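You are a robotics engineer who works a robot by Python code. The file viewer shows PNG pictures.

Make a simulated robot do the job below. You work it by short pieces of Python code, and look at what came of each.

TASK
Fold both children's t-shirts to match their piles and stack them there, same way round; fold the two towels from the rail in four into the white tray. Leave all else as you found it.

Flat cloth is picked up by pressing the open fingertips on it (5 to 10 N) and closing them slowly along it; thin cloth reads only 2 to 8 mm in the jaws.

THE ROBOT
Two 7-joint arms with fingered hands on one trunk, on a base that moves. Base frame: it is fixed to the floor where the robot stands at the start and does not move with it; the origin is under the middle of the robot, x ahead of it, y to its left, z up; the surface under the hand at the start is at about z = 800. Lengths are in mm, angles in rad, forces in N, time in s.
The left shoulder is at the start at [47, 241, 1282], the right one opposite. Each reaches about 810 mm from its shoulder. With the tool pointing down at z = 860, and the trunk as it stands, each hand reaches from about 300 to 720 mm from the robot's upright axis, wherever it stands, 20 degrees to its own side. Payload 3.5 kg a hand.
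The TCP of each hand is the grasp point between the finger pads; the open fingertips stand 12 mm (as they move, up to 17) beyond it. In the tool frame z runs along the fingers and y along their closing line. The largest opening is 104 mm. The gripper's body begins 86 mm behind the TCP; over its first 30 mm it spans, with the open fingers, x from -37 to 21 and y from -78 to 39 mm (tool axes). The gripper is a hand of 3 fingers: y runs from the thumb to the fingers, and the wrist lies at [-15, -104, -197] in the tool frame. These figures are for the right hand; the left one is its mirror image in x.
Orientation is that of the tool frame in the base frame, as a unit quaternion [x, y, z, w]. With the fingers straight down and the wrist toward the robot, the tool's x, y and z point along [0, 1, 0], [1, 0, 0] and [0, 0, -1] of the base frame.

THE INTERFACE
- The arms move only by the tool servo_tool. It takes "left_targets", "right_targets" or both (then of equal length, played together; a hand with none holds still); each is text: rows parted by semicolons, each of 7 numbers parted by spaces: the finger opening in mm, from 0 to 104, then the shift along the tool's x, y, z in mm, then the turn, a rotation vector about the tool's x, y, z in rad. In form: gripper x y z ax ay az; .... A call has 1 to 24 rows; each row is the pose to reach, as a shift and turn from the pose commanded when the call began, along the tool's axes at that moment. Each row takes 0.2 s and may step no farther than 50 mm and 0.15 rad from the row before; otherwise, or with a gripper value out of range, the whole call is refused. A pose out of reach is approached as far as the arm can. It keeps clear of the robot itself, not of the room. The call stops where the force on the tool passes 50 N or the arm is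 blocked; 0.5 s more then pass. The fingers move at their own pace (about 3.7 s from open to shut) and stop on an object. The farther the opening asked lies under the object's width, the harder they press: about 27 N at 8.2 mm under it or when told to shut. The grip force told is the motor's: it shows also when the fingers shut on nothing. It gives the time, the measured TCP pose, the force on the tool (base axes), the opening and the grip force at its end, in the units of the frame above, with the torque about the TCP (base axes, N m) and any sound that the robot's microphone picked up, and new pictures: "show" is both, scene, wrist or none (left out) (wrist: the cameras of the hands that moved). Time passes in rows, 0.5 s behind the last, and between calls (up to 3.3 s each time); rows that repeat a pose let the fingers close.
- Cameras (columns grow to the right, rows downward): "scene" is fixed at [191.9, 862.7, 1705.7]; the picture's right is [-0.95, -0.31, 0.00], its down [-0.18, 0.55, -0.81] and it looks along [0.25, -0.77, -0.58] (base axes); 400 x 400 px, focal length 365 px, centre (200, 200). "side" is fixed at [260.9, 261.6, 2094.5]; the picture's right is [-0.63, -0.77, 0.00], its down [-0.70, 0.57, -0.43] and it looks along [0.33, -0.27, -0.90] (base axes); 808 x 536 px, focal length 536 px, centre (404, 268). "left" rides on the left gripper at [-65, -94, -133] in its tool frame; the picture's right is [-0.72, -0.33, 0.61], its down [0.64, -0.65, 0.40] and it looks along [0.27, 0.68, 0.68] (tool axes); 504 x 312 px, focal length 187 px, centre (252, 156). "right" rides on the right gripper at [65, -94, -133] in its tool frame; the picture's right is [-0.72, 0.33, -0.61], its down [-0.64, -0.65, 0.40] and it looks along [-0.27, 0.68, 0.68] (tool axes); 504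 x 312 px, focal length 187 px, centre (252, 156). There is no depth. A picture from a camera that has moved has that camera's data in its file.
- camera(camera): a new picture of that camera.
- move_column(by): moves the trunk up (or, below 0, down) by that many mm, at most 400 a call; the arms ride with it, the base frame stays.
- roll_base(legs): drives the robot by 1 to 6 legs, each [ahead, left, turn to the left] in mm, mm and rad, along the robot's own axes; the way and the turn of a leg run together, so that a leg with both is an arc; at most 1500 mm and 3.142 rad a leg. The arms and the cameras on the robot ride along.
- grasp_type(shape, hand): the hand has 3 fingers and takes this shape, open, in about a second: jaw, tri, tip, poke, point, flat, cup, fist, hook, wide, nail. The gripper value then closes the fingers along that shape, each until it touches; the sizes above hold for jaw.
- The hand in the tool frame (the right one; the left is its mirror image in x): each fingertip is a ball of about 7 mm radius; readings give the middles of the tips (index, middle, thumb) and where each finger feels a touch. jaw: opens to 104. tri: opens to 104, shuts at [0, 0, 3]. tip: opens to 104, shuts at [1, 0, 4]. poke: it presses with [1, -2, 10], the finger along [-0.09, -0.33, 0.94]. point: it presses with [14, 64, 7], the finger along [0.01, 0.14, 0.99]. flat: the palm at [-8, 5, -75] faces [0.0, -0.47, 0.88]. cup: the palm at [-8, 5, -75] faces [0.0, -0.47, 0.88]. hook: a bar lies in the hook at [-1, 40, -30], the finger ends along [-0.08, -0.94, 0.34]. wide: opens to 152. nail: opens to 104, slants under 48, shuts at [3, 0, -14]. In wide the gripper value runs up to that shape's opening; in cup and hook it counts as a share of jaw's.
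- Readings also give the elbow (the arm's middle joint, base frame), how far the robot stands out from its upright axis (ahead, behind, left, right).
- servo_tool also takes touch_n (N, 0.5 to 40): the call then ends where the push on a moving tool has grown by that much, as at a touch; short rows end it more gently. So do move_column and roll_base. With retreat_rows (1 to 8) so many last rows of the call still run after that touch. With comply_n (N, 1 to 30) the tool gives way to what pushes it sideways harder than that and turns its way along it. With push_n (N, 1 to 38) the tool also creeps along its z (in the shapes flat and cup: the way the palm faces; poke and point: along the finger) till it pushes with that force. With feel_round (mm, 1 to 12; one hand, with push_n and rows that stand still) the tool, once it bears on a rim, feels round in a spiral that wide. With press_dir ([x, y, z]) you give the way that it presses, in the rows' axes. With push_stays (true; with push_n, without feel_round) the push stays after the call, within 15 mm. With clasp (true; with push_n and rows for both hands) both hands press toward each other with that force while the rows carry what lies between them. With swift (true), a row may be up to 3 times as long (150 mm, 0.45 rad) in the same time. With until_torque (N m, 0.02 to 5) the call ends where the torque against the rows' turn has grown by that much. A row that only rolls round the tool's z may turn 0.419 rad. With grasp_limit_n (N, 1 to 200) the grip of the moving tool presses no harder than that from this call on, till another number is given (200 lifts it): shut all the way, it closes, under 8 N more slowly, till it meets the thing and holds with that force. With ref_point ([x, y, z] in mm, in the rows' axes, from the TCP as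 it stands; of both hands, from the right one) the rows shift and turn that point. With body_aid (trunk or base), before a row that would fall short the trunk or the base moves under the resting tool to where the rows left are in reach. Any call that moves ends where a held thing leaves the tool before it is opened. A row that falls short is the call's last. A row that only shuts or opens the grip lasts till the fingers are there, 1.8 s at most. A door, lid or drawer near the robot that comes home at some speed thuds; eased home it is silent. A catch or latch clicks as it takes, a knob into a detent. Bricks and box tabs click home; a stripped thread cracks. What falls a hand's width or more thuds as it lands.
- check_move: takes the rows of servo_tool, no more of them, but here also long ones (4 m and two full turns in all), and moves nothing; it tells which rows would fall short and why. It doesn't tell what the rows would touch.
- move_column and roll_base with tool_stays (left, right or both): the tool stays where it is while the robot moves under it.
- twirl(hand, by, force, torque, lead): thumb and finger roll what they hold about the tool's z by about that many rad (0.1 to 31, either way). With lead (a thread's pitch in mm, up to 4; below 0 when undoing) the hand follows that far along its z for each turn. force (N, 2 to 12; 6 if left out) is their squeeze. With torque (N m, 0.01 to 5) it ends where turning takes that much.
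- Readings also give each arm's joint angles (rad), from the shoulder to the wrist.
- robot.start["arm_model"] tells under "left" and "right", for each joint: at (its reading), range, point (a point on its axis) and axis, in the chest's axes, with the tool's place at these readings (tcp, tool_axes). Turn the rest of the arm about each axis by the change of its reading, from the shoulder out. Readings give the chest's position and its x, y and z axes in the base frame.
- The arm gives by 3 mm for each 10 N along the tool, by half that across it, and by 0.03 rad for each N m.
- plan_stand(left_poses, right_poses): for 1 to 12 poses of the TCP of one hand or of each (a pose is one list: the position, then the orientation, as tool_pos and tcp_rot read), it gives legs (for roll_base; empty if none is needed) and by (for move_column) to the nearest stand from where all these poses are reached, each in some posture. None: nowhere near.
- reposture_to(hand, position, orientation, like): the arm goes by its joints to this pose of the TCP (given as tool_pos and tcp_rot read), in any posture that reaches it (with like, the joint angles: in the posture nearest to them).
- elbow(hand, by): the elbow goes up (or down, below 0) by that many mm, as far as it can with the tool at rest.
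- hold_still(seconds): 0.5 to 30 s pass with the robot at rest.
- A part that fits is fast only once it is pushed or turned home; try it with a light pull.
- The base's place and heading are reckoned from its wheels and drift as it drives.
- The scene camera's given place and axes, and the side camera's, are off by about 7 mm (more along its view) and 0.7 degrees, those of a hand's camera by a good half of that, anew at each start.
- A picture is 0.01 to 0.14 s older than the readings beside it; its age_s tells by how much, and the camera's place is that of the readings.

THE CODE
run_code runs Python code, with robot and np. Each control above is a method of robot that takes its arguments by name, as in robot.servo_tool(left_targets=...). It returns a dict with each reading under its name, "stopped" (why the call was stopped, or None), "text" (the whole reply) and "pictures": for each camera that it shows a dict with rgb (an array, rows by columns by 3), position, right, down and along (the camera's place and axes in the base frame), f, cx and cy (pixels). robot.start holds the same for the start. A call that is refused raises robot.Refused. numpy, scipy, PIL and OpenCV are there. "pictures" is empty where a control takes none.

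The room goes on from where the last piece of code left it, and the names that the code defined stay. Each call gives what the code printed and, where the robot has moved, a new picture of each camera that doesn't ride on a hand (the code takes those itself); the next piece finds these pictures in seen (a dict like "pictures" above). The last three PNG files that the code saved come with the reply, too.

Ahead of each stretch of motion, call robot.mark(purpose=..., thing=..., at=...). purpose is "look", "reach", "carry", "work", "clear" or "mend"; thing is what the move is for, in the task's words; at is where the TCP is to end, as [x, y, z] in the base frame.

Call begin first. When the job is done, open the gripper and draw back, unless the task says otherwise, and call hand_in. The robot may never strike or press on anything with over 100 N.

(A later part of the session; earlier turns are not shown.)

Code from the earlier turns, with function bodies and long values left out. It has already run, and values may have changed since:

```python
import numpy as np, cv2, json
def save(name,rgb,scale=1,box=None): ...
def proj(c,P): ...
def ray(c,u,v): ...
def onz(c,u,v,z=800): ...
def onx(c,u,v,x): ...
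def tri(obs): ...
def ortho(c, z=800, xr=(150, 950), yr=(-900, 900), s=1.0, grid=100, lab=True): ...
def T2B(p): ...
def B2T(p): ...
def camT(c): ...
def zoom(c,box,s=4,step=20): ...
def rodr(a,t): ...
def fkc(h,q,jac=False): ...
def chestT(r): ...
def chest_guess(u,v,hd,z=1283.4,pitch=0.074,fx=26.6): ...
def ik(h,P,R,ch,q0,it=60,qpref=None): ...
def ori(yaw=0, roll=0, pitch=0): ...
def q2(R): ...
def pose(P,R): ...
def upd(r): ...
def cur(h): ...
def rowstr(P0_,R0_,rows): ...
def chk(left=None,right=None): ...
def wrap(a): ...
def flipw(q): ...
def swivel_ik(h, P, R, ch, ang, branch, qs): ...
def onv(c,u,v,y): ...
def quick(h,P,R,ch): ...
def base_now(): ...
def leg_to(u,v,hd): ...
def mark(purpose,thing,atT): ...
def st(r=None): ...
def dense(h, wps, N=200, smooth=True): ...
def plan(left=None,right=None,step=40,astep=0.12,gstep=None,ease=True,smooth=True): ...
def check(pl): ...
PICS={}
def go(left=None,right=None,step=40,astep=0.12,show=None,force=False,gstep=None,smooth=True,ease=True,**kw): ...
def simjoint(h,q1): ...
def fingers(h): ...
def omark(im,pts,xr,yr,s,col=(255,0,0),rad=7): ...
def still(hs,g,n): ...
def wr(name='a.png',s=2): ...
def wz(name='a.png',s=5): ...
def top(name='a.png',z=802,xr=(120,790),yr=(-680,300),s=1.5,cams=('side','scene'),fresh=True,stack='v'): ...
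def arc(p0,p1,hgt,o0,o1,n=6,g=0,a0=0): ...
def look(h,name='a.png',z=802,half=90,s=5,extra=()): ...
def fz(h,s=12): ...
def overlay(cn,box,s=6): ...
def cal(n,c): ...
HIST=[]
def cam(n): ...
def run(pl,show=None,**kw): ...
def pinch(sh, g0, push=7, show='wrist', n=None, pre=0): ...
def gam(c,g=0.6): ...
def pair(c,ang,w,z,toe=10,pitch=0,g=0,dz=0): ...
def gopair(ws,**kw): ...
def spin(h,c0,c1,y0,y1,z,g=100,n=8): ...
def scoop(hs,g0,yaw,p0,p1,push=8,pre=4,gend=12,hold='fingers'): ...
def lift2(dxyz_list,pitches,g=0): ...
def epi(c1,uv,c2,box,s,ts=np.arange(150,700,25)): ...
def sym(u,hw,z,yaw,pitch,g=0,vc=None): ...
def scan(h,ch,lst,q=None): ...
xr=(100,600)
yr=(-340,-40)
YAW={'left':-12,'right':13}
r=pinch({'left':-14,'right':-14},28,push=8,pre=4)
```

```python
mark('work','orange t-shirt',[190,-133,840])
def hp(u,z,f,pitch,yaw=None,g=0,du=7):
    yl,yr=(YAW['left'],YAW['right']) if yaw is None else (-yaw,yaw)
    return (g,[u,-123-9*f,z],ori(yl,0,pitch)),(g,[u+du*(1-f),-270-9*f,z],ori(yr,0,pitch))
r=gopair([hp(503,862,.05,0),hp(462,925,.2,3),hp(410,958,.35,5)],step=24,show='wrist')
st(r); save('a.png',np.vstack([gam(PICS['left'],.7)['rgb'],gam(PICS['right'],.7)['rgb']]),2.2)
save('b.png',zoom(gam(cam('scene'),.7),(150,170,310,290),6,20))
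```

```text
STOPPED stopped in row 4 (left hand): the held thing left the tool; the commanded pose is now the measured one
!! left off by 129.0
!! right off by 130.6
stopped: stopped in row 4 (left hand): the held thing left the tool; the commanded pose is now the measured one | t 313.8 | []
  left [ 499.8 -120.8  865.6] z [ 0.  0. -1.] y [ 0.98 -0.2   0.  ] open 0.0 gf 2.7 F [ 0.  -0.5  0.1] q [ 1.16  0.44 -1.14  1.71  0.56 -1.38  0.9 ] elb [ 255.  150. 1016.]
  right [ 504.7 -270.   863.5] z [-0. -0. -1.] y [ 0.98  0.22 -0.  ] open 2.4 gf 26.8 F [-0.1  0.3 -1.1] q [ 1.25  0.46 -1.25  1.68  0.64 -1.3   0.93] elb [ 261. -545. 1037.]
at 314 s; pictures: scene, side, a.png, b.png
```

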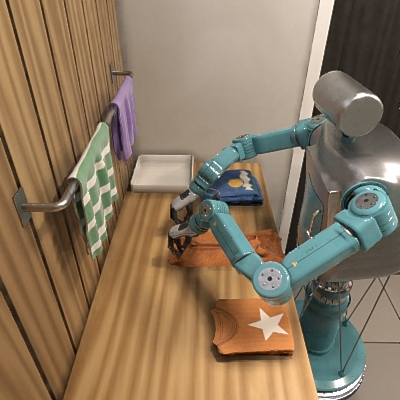

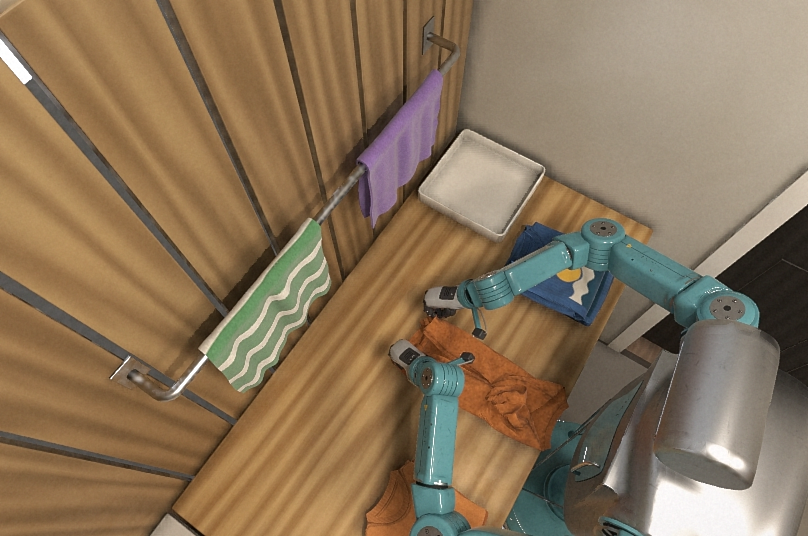

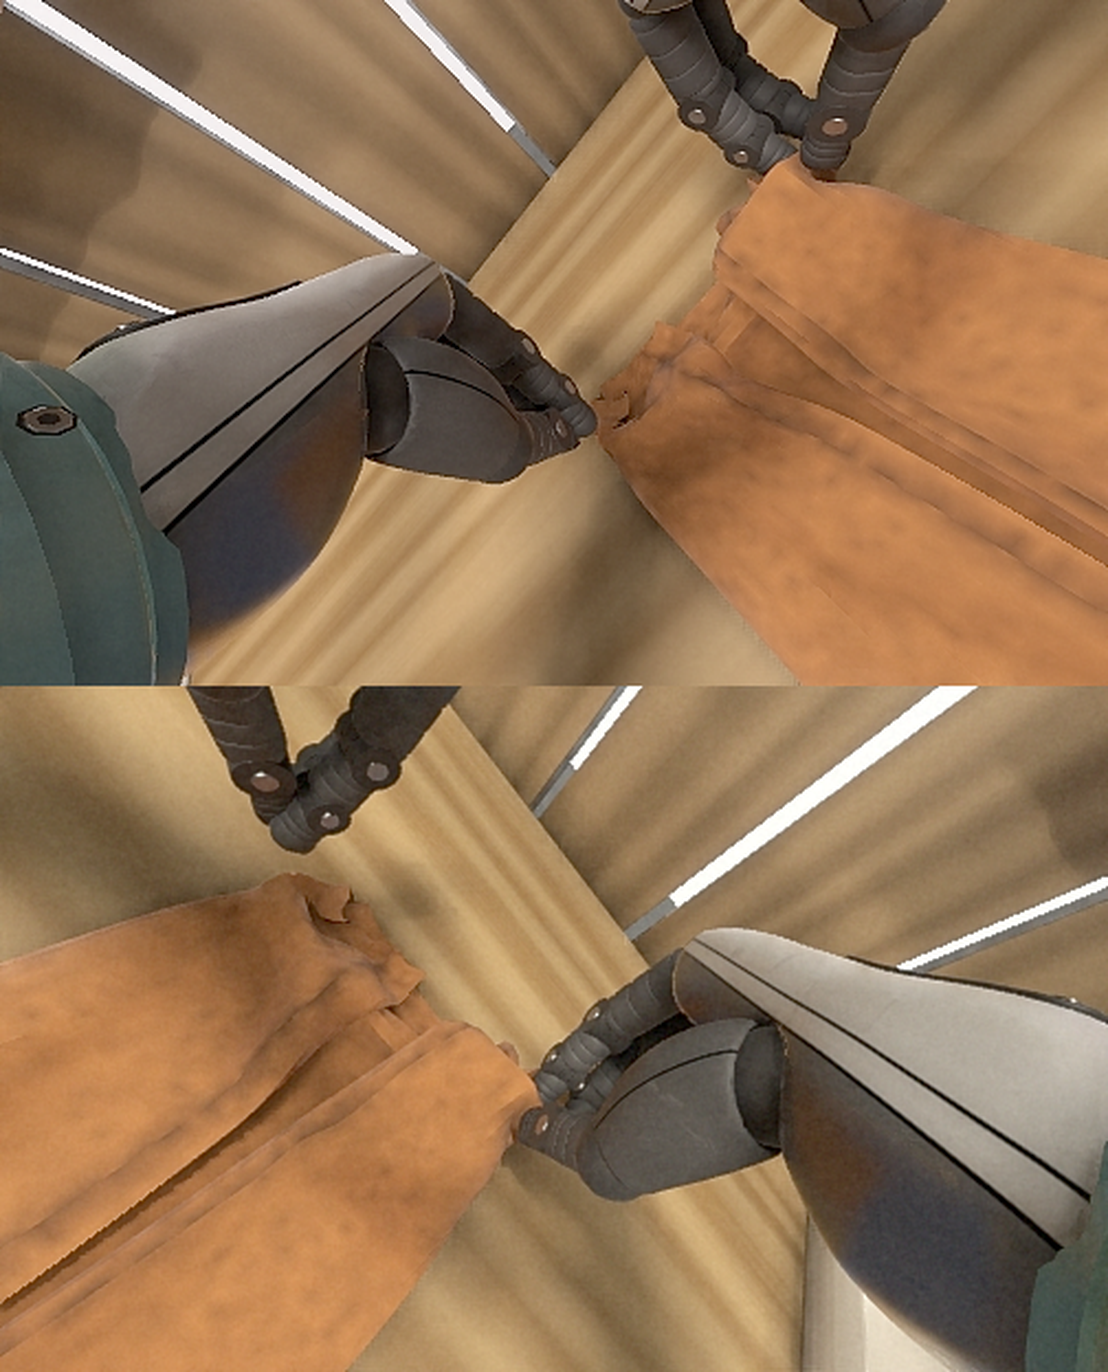

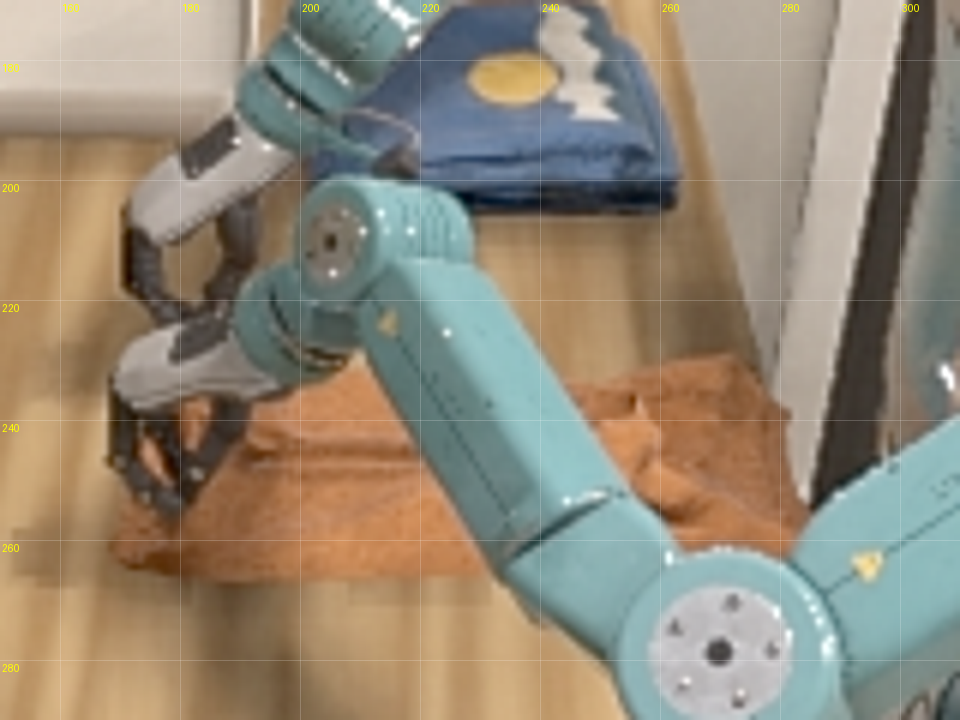

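```python
L,R_=PICS['left'],PICS['right']
xr=(470,590);yr=(-220,-80)
save('a.png',np.vstack([np.hstack([ortho(gam(c,.7),z=z,xr=xr,yr=yr,s=5.5,grid=20) for c in (L,R_)]) for z in (805,818)]))
save('b.png',np.hstack([zoom(gam(L,.7),(250,120,350,240),8,10),zoom(gam(R_,.7),(100,65,200,185),8,10)]))
```

```text
at 314 s; pictures: a.png, b.png
```

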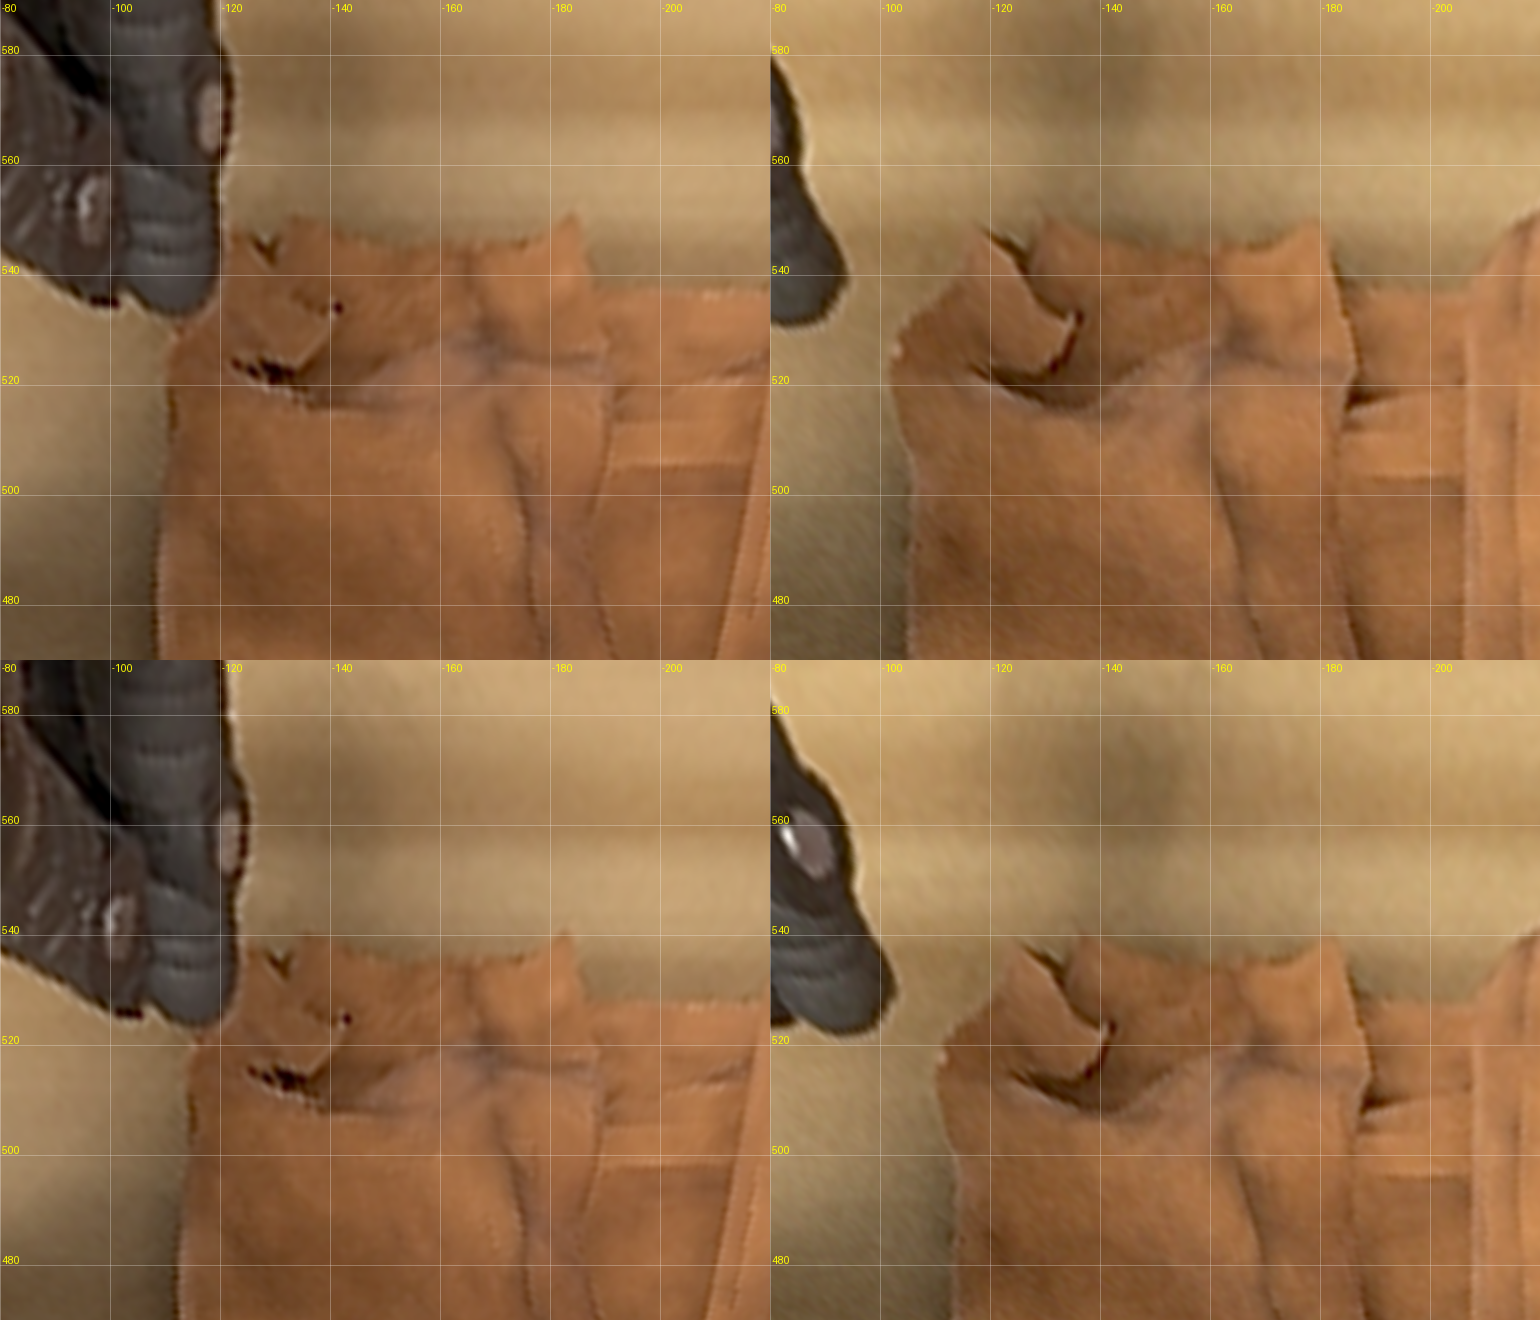

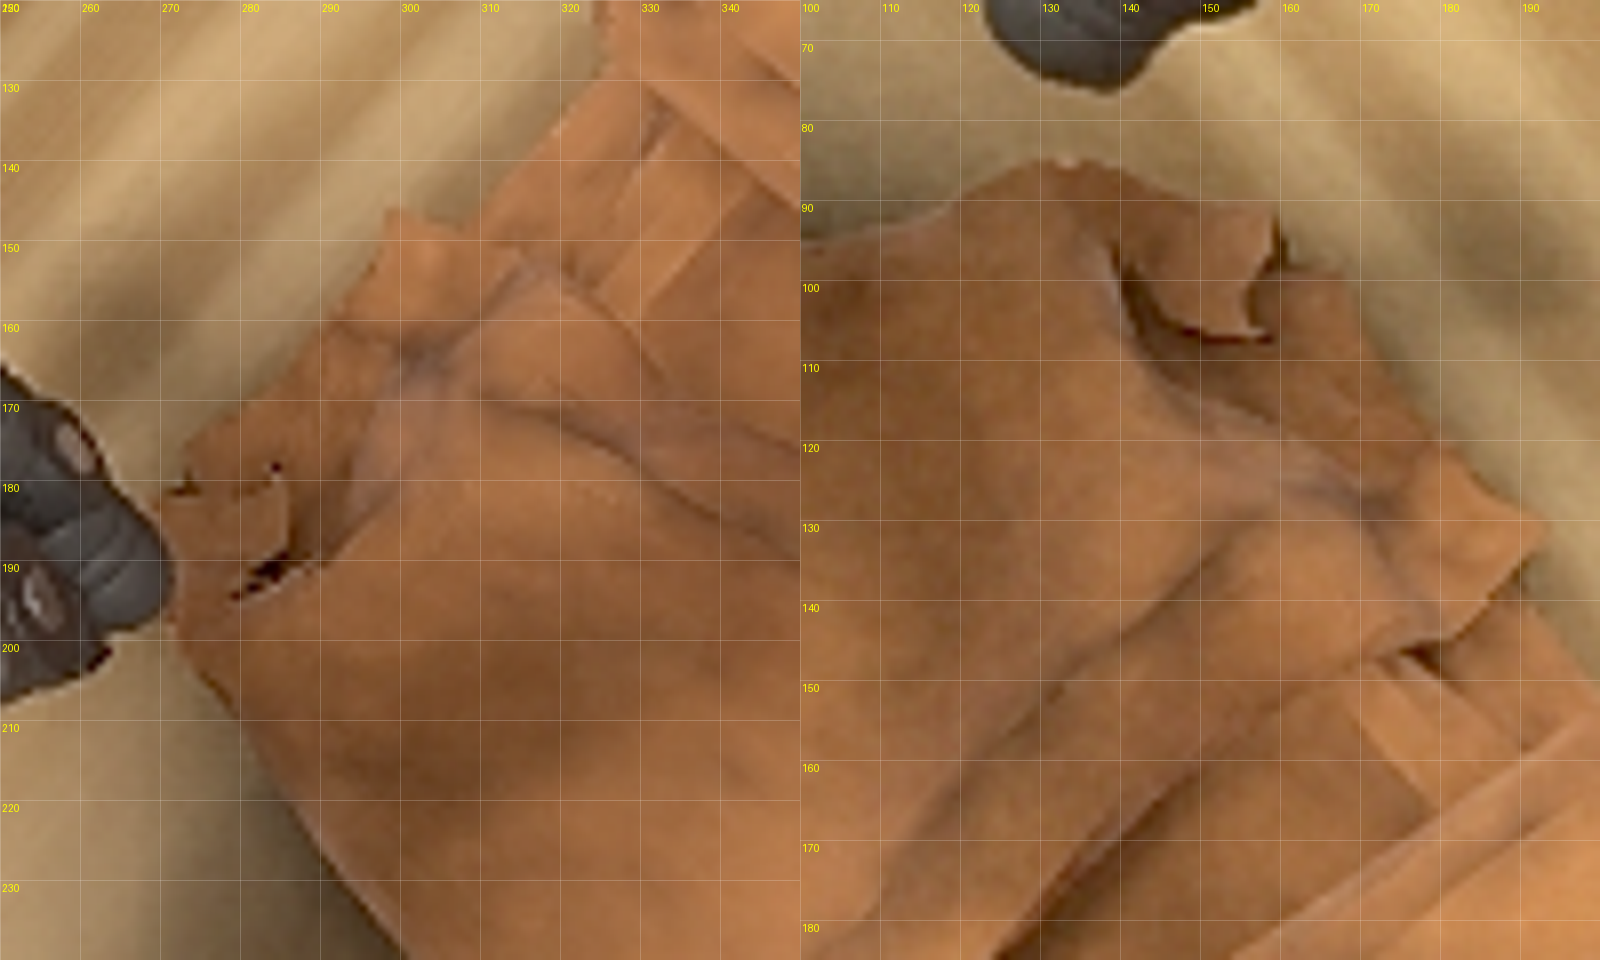

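```python
mark('mend','orange t-shirt',[516,-130,818])
YAW['left']=-10
r=go(left=[(22,[510,-127,862],ori(-11,0,0)),(36,[517,-130,848],ori(-10,0,0)),(36,[517,-130,821],ori(-10,0,0))],step=20,gstep=5.6,show='wrist')
a=zoom(gam(PICS['left'],.7),(190,110,370,290),5,20);st(r)
r=pinch({'left':-8},36,push=7,pre=3)
st(r); save('a.png',np.hstack([a,zoom(gam(PICS['left'],.7),(190,110,370,290),5,20)]));save('b.png',zoom(gam(PICS['right'],.7),(60,40,260,200),6,20))
```

```text
stopped: None | t 316.1 | []
  left [ 517.2 -130.2  821.2] z [ 0.  0. -1.] y [ 0.98 -0.17  0.  ] open 33.4 gf 0.0 F [ 0.  -0.3  0.6] q [ 1.11  0.36 -1.16  1.55  0.49 -1.27  0.9 ] elb [ 253.  128. 1001.]
  right [ 504.6 -270.1  863.6] z [-0. -0. -1.] y [ 0.98  0.22 -0.  ] open 2.3 gf 26.7 F [-0.4  0.1 -0.8] q [ 1.25  0.46 -1.25  1.68  0.64 -1.3   0.93] elb [ 261. -545. 1037.]
stopped: None | t 319.0 | []
  left [ 510.9 -128.2  813.7] z [ 0.01 -0.   -1.  ] y [ 0.99 -0.17  0.01] open 8.1 gf 27.2 F [1.3 1.6 9. ] q [ 1.09  0.38 -1.17  1.57  0.46 -1.26  0.92] elb [247. 132. 995.]
  right [ 504.2 -269.8  863.8] z [-0. -0. -1.] y [ 0.98  0.22 -0.  ] open 2.3 gf 26.2 F [-0.4  0.2 -0.7] q [ 1.25  0.46 -1.25  1.68  0.64 -1.3   0.93] elb [ 261. -545. 1037.]
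at 319 s; pictures: scene, side, a.png, b.png
```

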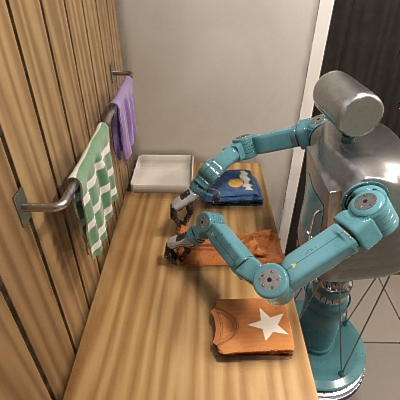

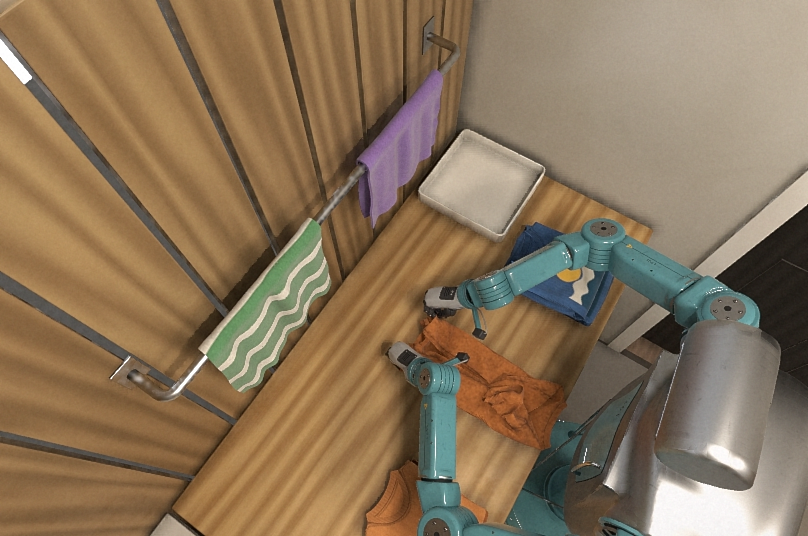

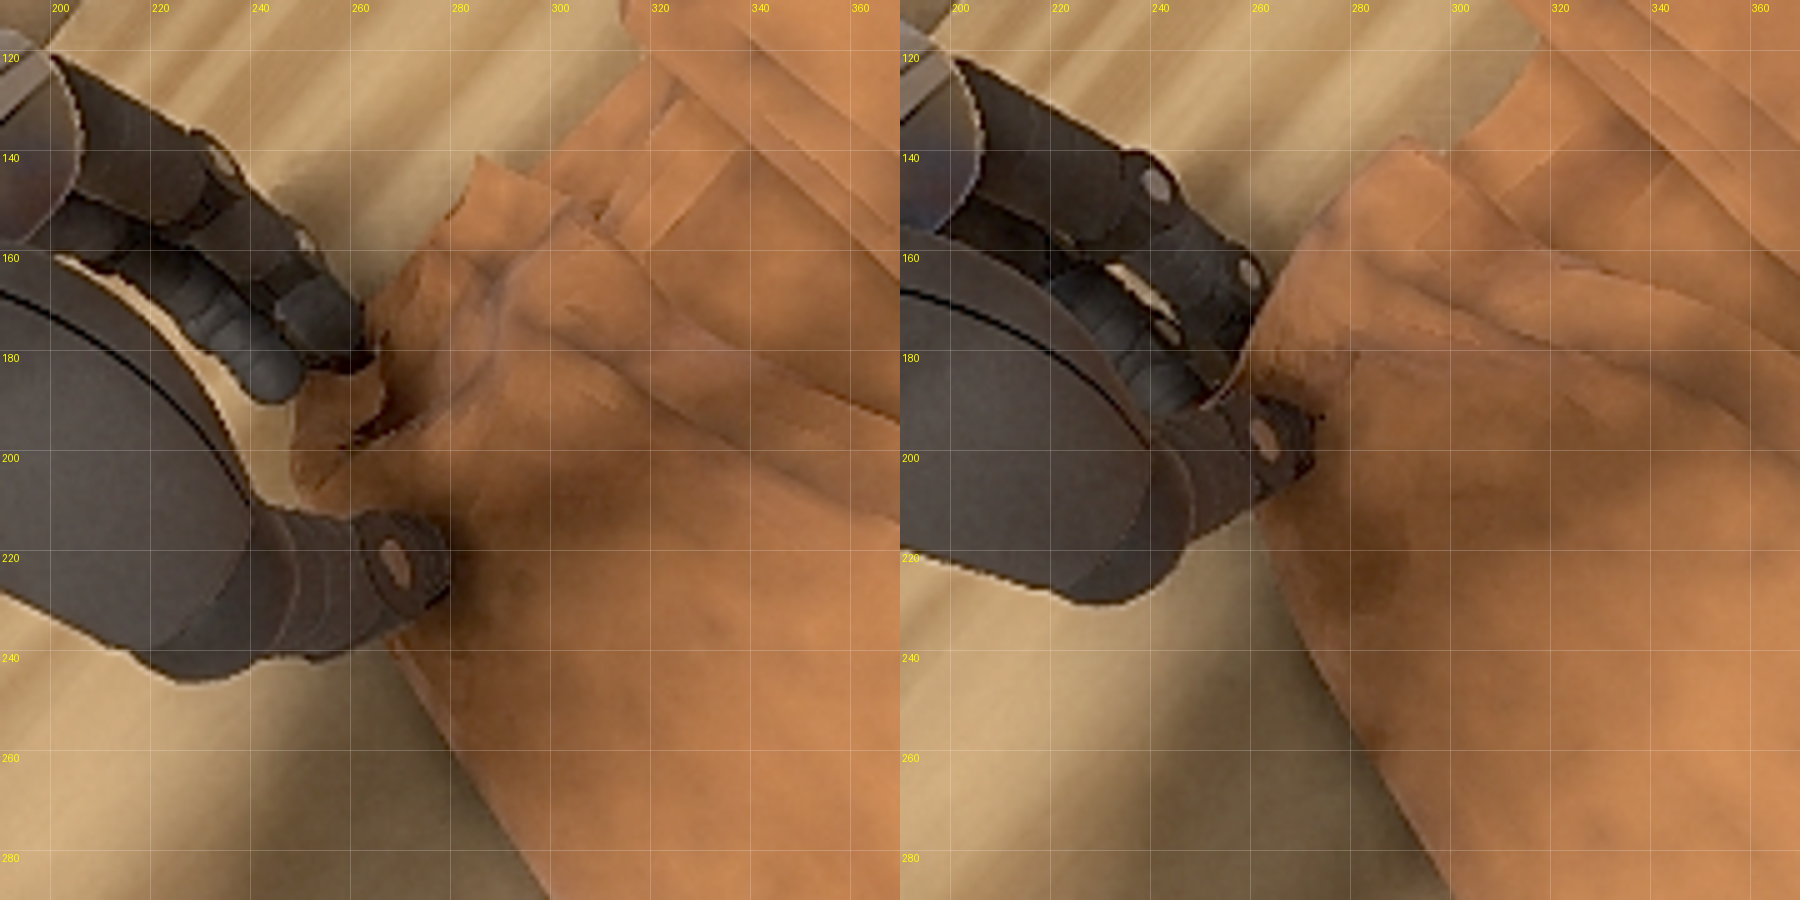

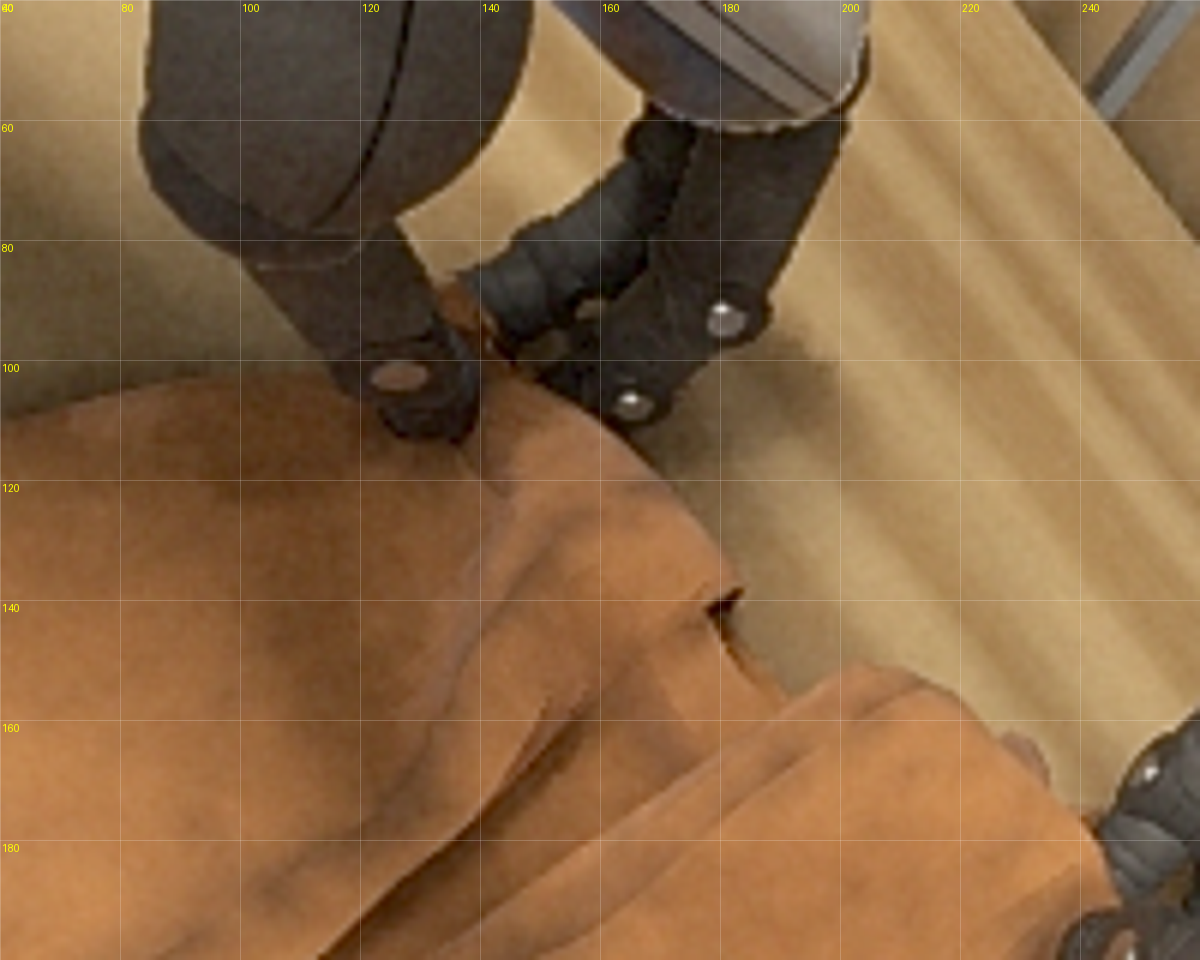

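```python
mark('work','orange t-shirt',[190,-136,840])
def hp(u,z,f,pitch,yaw=None,g=0,du=8):
    yl,yr=(YAW['left'],YAW['right']) if yaw is None else (-yaw,yaw)
    return (g,[u,-127-9*f,z],ori(yl,0,pitch)),(g,[u+du*(1-1.5*f),-270-9*f,z],ori(yr,0,pitch))
r=gopair([hp(496,868,.05,0),hp(458,925,.2,3),hp(408,958,.35,5)],step=22,show='wrist')
st(r); save('a.png',np.vstack([gam(PICS['left'],.7)['rgb'],gam(PICS['right'],.7)['rgb']]),2.2)
save('b.png',zoom(gam(cam('scene'),.7),(150,150,310,290),6,20))
```

```text
!! left off by 4.1
stopped: None | t 321.8 | []
  left [ 407.2 -130.3  954. ] z [ 0.08 -0.01 -1.  ] y [ 0.98 -0.17  0.08] open 3.2 gf 26.9 F [-0.1 -0.2  0.3] q [ 1.19  0.46 -1.07  2.19  0.56 -1.78  1.12] elb [ 257.  158. 1028.]
  right [ 411.8 -273.5  957.6] z [ 0.08  0.02 -1.  ] y [0.97 0.22 0.08] open 2.3 gf 26.8 F [-0.3  0.3 -0.2] q [ 1.31  0.59 -1.17  2.21  0.67 -1.63  1.15] elb [ 254. -580. 1061.]
at 322 s; pictures: scene, side, a.png, b.png
```

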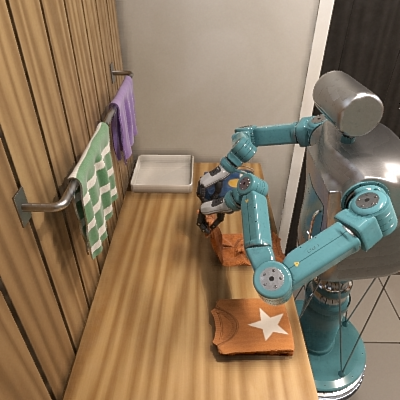

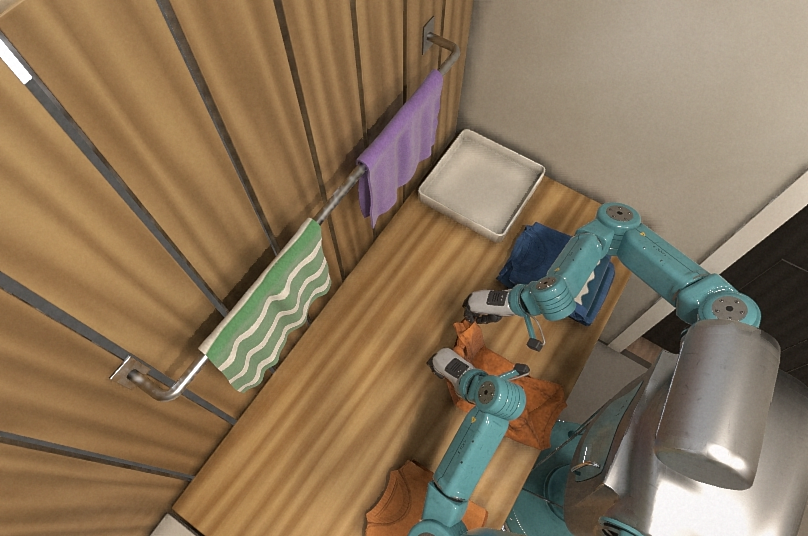

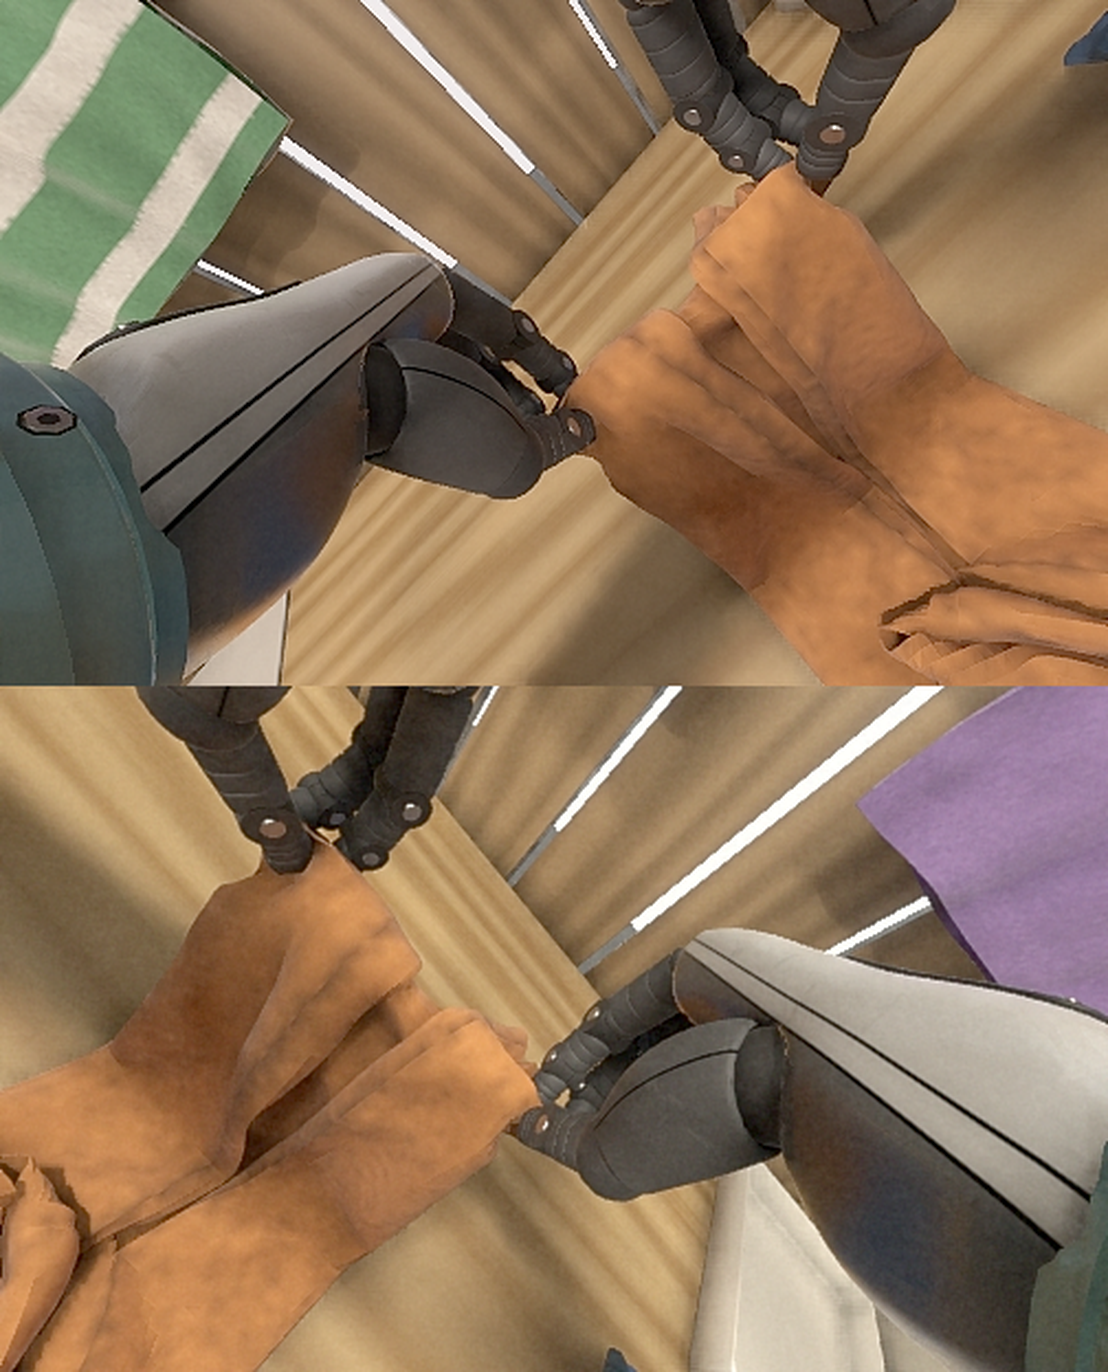

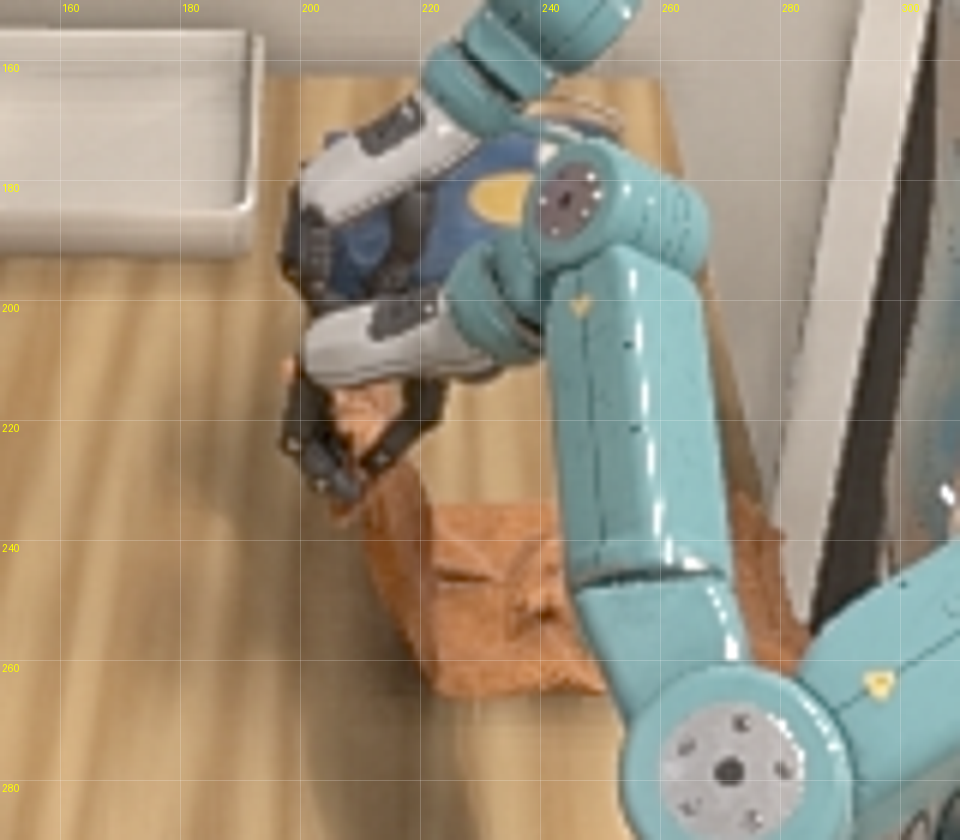

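```python
r=upd(robot.roll_base(legs=[leg_to(-275,-203,0)],tool_stays='both')); st(r); print(base_now())
r=gopair([hp(350,968,.5,8),hp(285,945,.7,12),hp(230,895,.9,16),hp(203,850,1,18)],step=24,show='wrist')
st(r); save('a.png',np.vstack([gam(PICS['left'],.7)['rgb'],gam(PICS['right'],.7)['rgb']]),2.2)
xr=(70,420);yr=(-340,-70)
save('b.png',np.hstack([ortho(gam(c,.7),z=815,xr=xr,yr=yr,s=2.4,grid=50) for c in (cam('side'),PICS['left'],PICS['right'])]))
```

```text
stopped: None | t 326.7 | []
  left [ 405.5 -129.   954.4] z [ 0.08 -0.01 -1.  ] y [ 0.98 -0.17  0.08] open 3.2 gf 26.6 F [ 0.  -0.3  0.4] q [ 1.39  0.25 -1.02  1.25  0.65 -1.29  0.65] elb [  89.   88. 1073.]
  right [ 410.5 -271.7  957.7] z [ 0.09  0.02 -1.  ] y [0.97 0.23 0.09] open 2.3 gf 27.1 F [-0.4  0.6 -0.1] q [ 1.47  0.27 -1.14  1.22  0.77 -1.2   0.65] elb [  94. -501. 1092.]
(np.float64(-278.24814989682005), np.float64(-205.26287311395774), np.float64(-0.0011592653589793112))
stopped: None | t 330.2 | []
  left [ 203.4 -135.7  849.9] z [ 0.3  -0.05 -0.95] y [ 0.94 -0.16  0.3 ] open 3.1 gf 27.1 F [ 0.4 -0.4  1. ] q [ 0.89  0.57 -1.26  2.19 -0.02 -1.45  1.21] elb [-12. 175. 965.]
  right [ 198.3 -278.7  850.2] z [ 0.3   0.07 -0.95] y [0.93 0.22 0.31] open 2.3 gf 26.7 F [-0.1  0.1  0.5] q [ 0.98  0.65 -1.37  2.22  0.02 -1.38  1.28] elb [  -4. -604.  988.]
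at 330 s; pictures: scene, side, a.png, b.png
```

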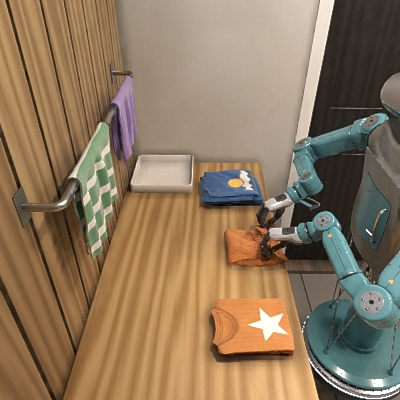

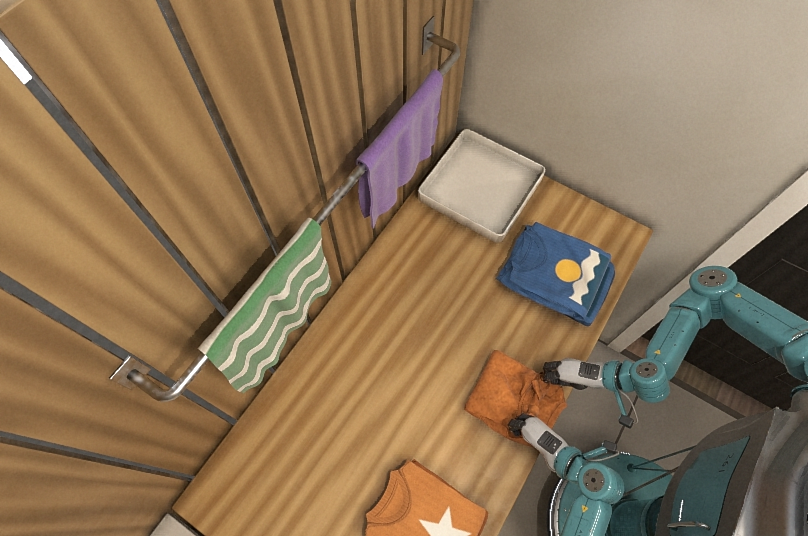

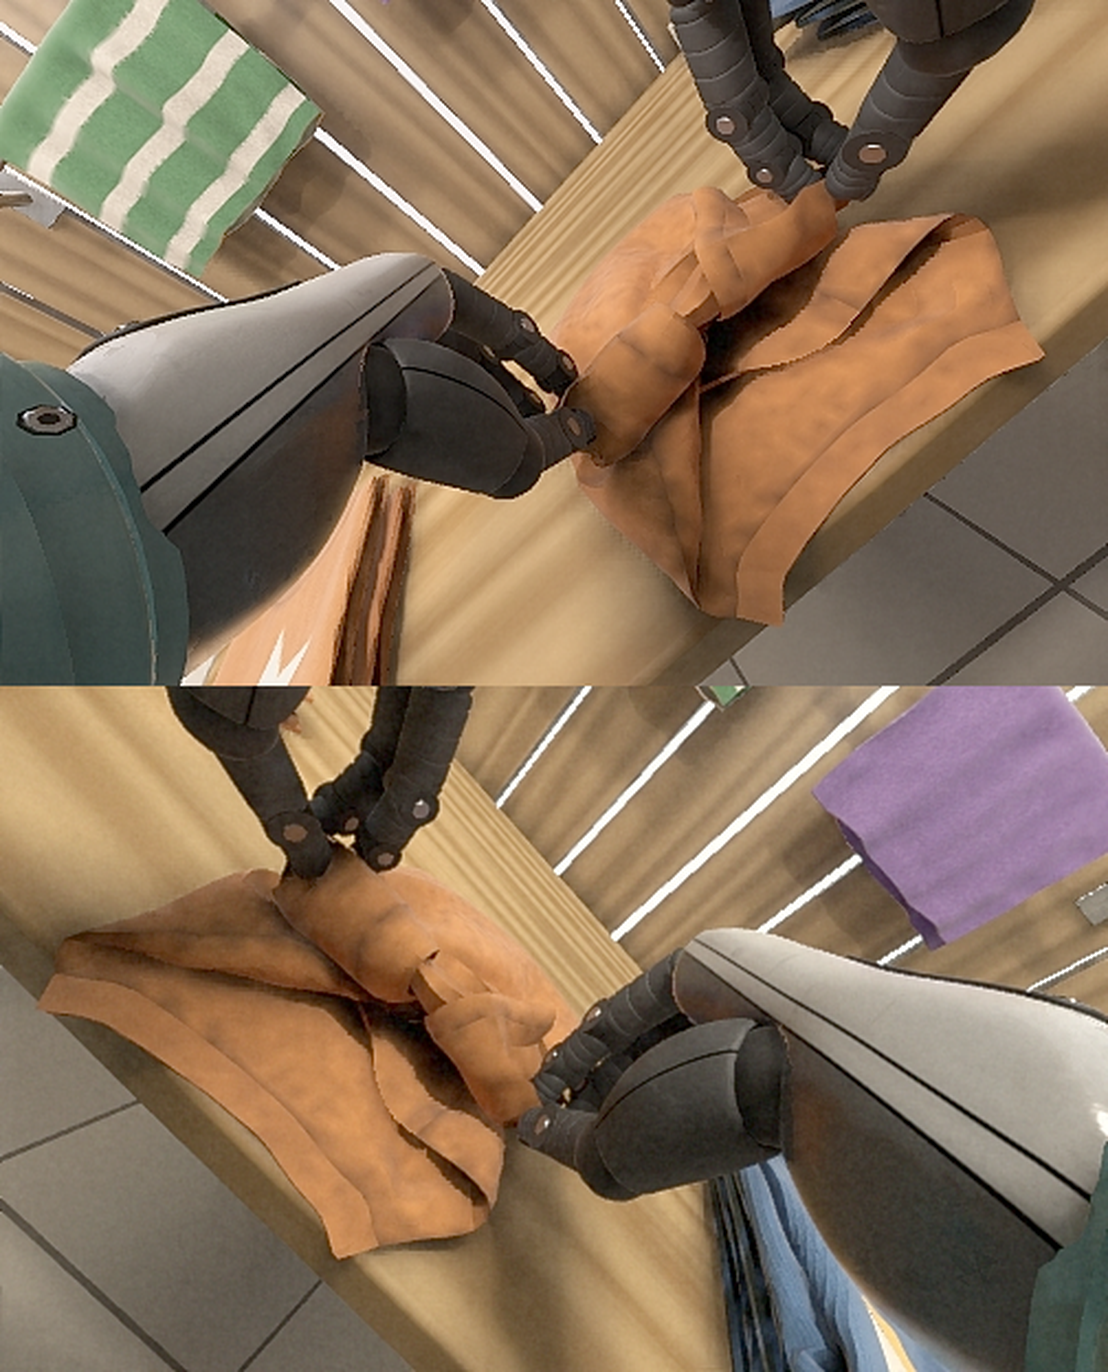

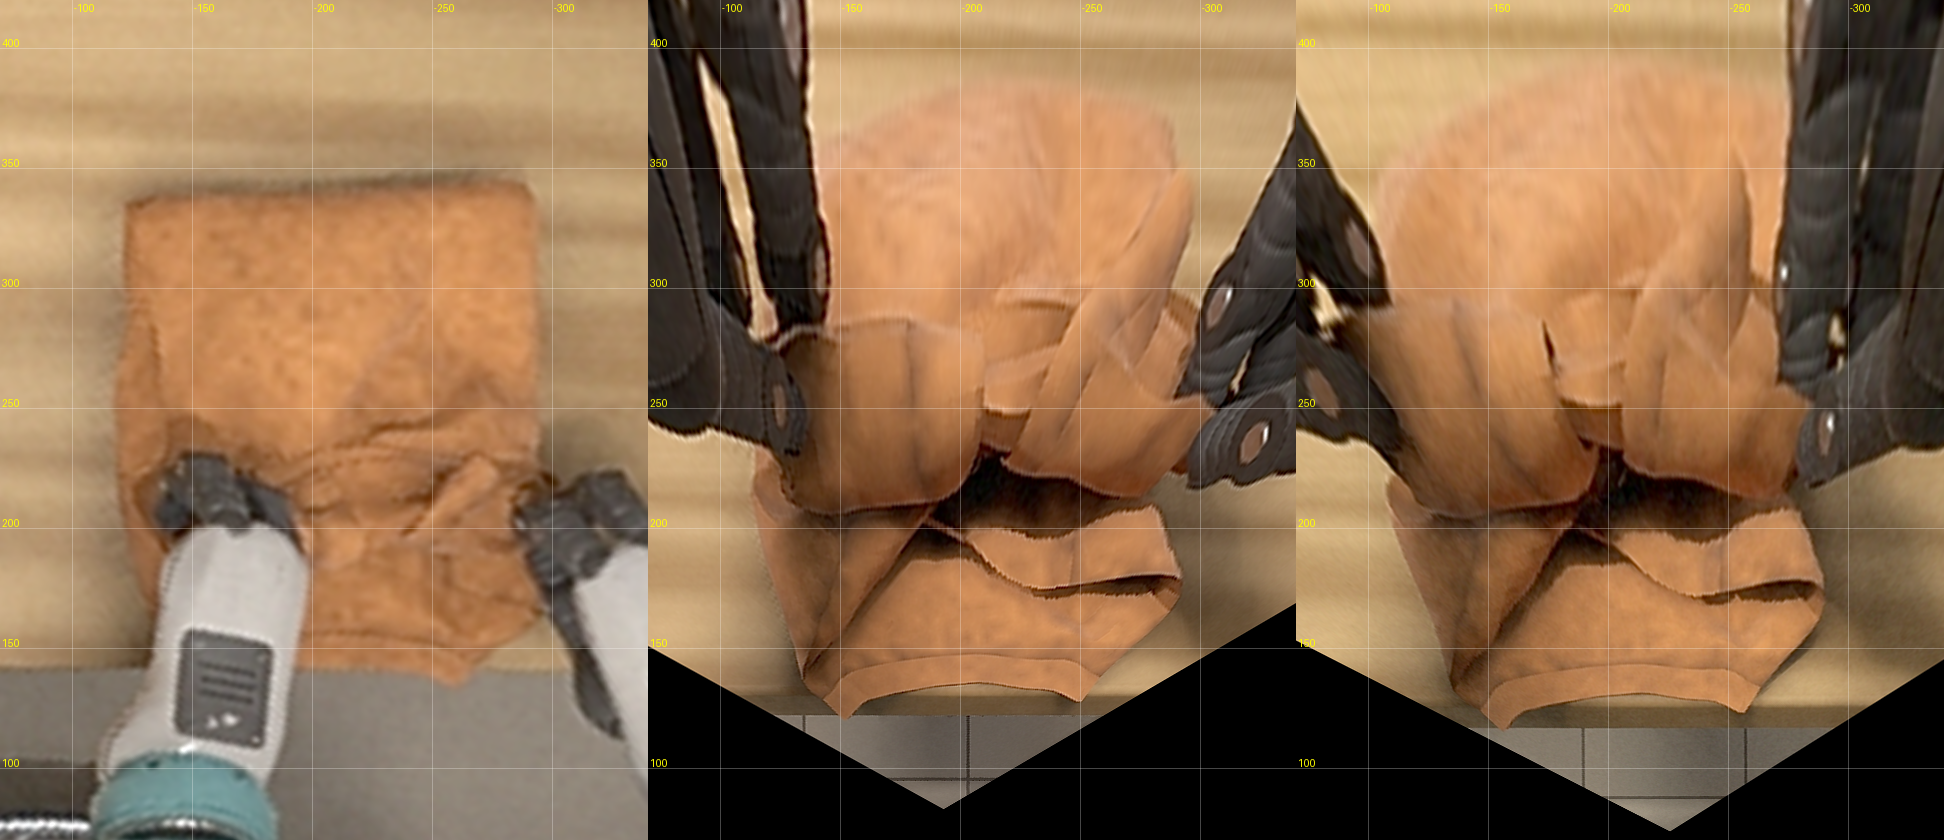

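```python
xr=(140,440);yr=(0,260)
ims=[ortho(gam(c,.8),z=828,xr=xr,yr=yr,s=3,grid=20) for c in (cam('side'),cam('scene'))]
save('a.png',np.hstack(ims))
# earlier hand-camera pictures of the pile
ls=[(t,p) for n,t,p in HIST if n=='left' and 206<t<216]
print([(t,p['position'].round()) for t,p in ls])
save('b.png',np.hstack([ortho(gam(ls[-1][1],.8),z=z,xr=xr,yr=yr,s=3,grid=20) for z in (828,810)]))
```

```text
[(206.5, array([  49.,  125., 1175.])), (206.5, array([  49.,  125., 1175.])), (214.1, array([  49.,  124., 1176.])), (214.1, array([  49.,  124., 1176.]))]
at 330 s; pictures: a.png, b.png
```

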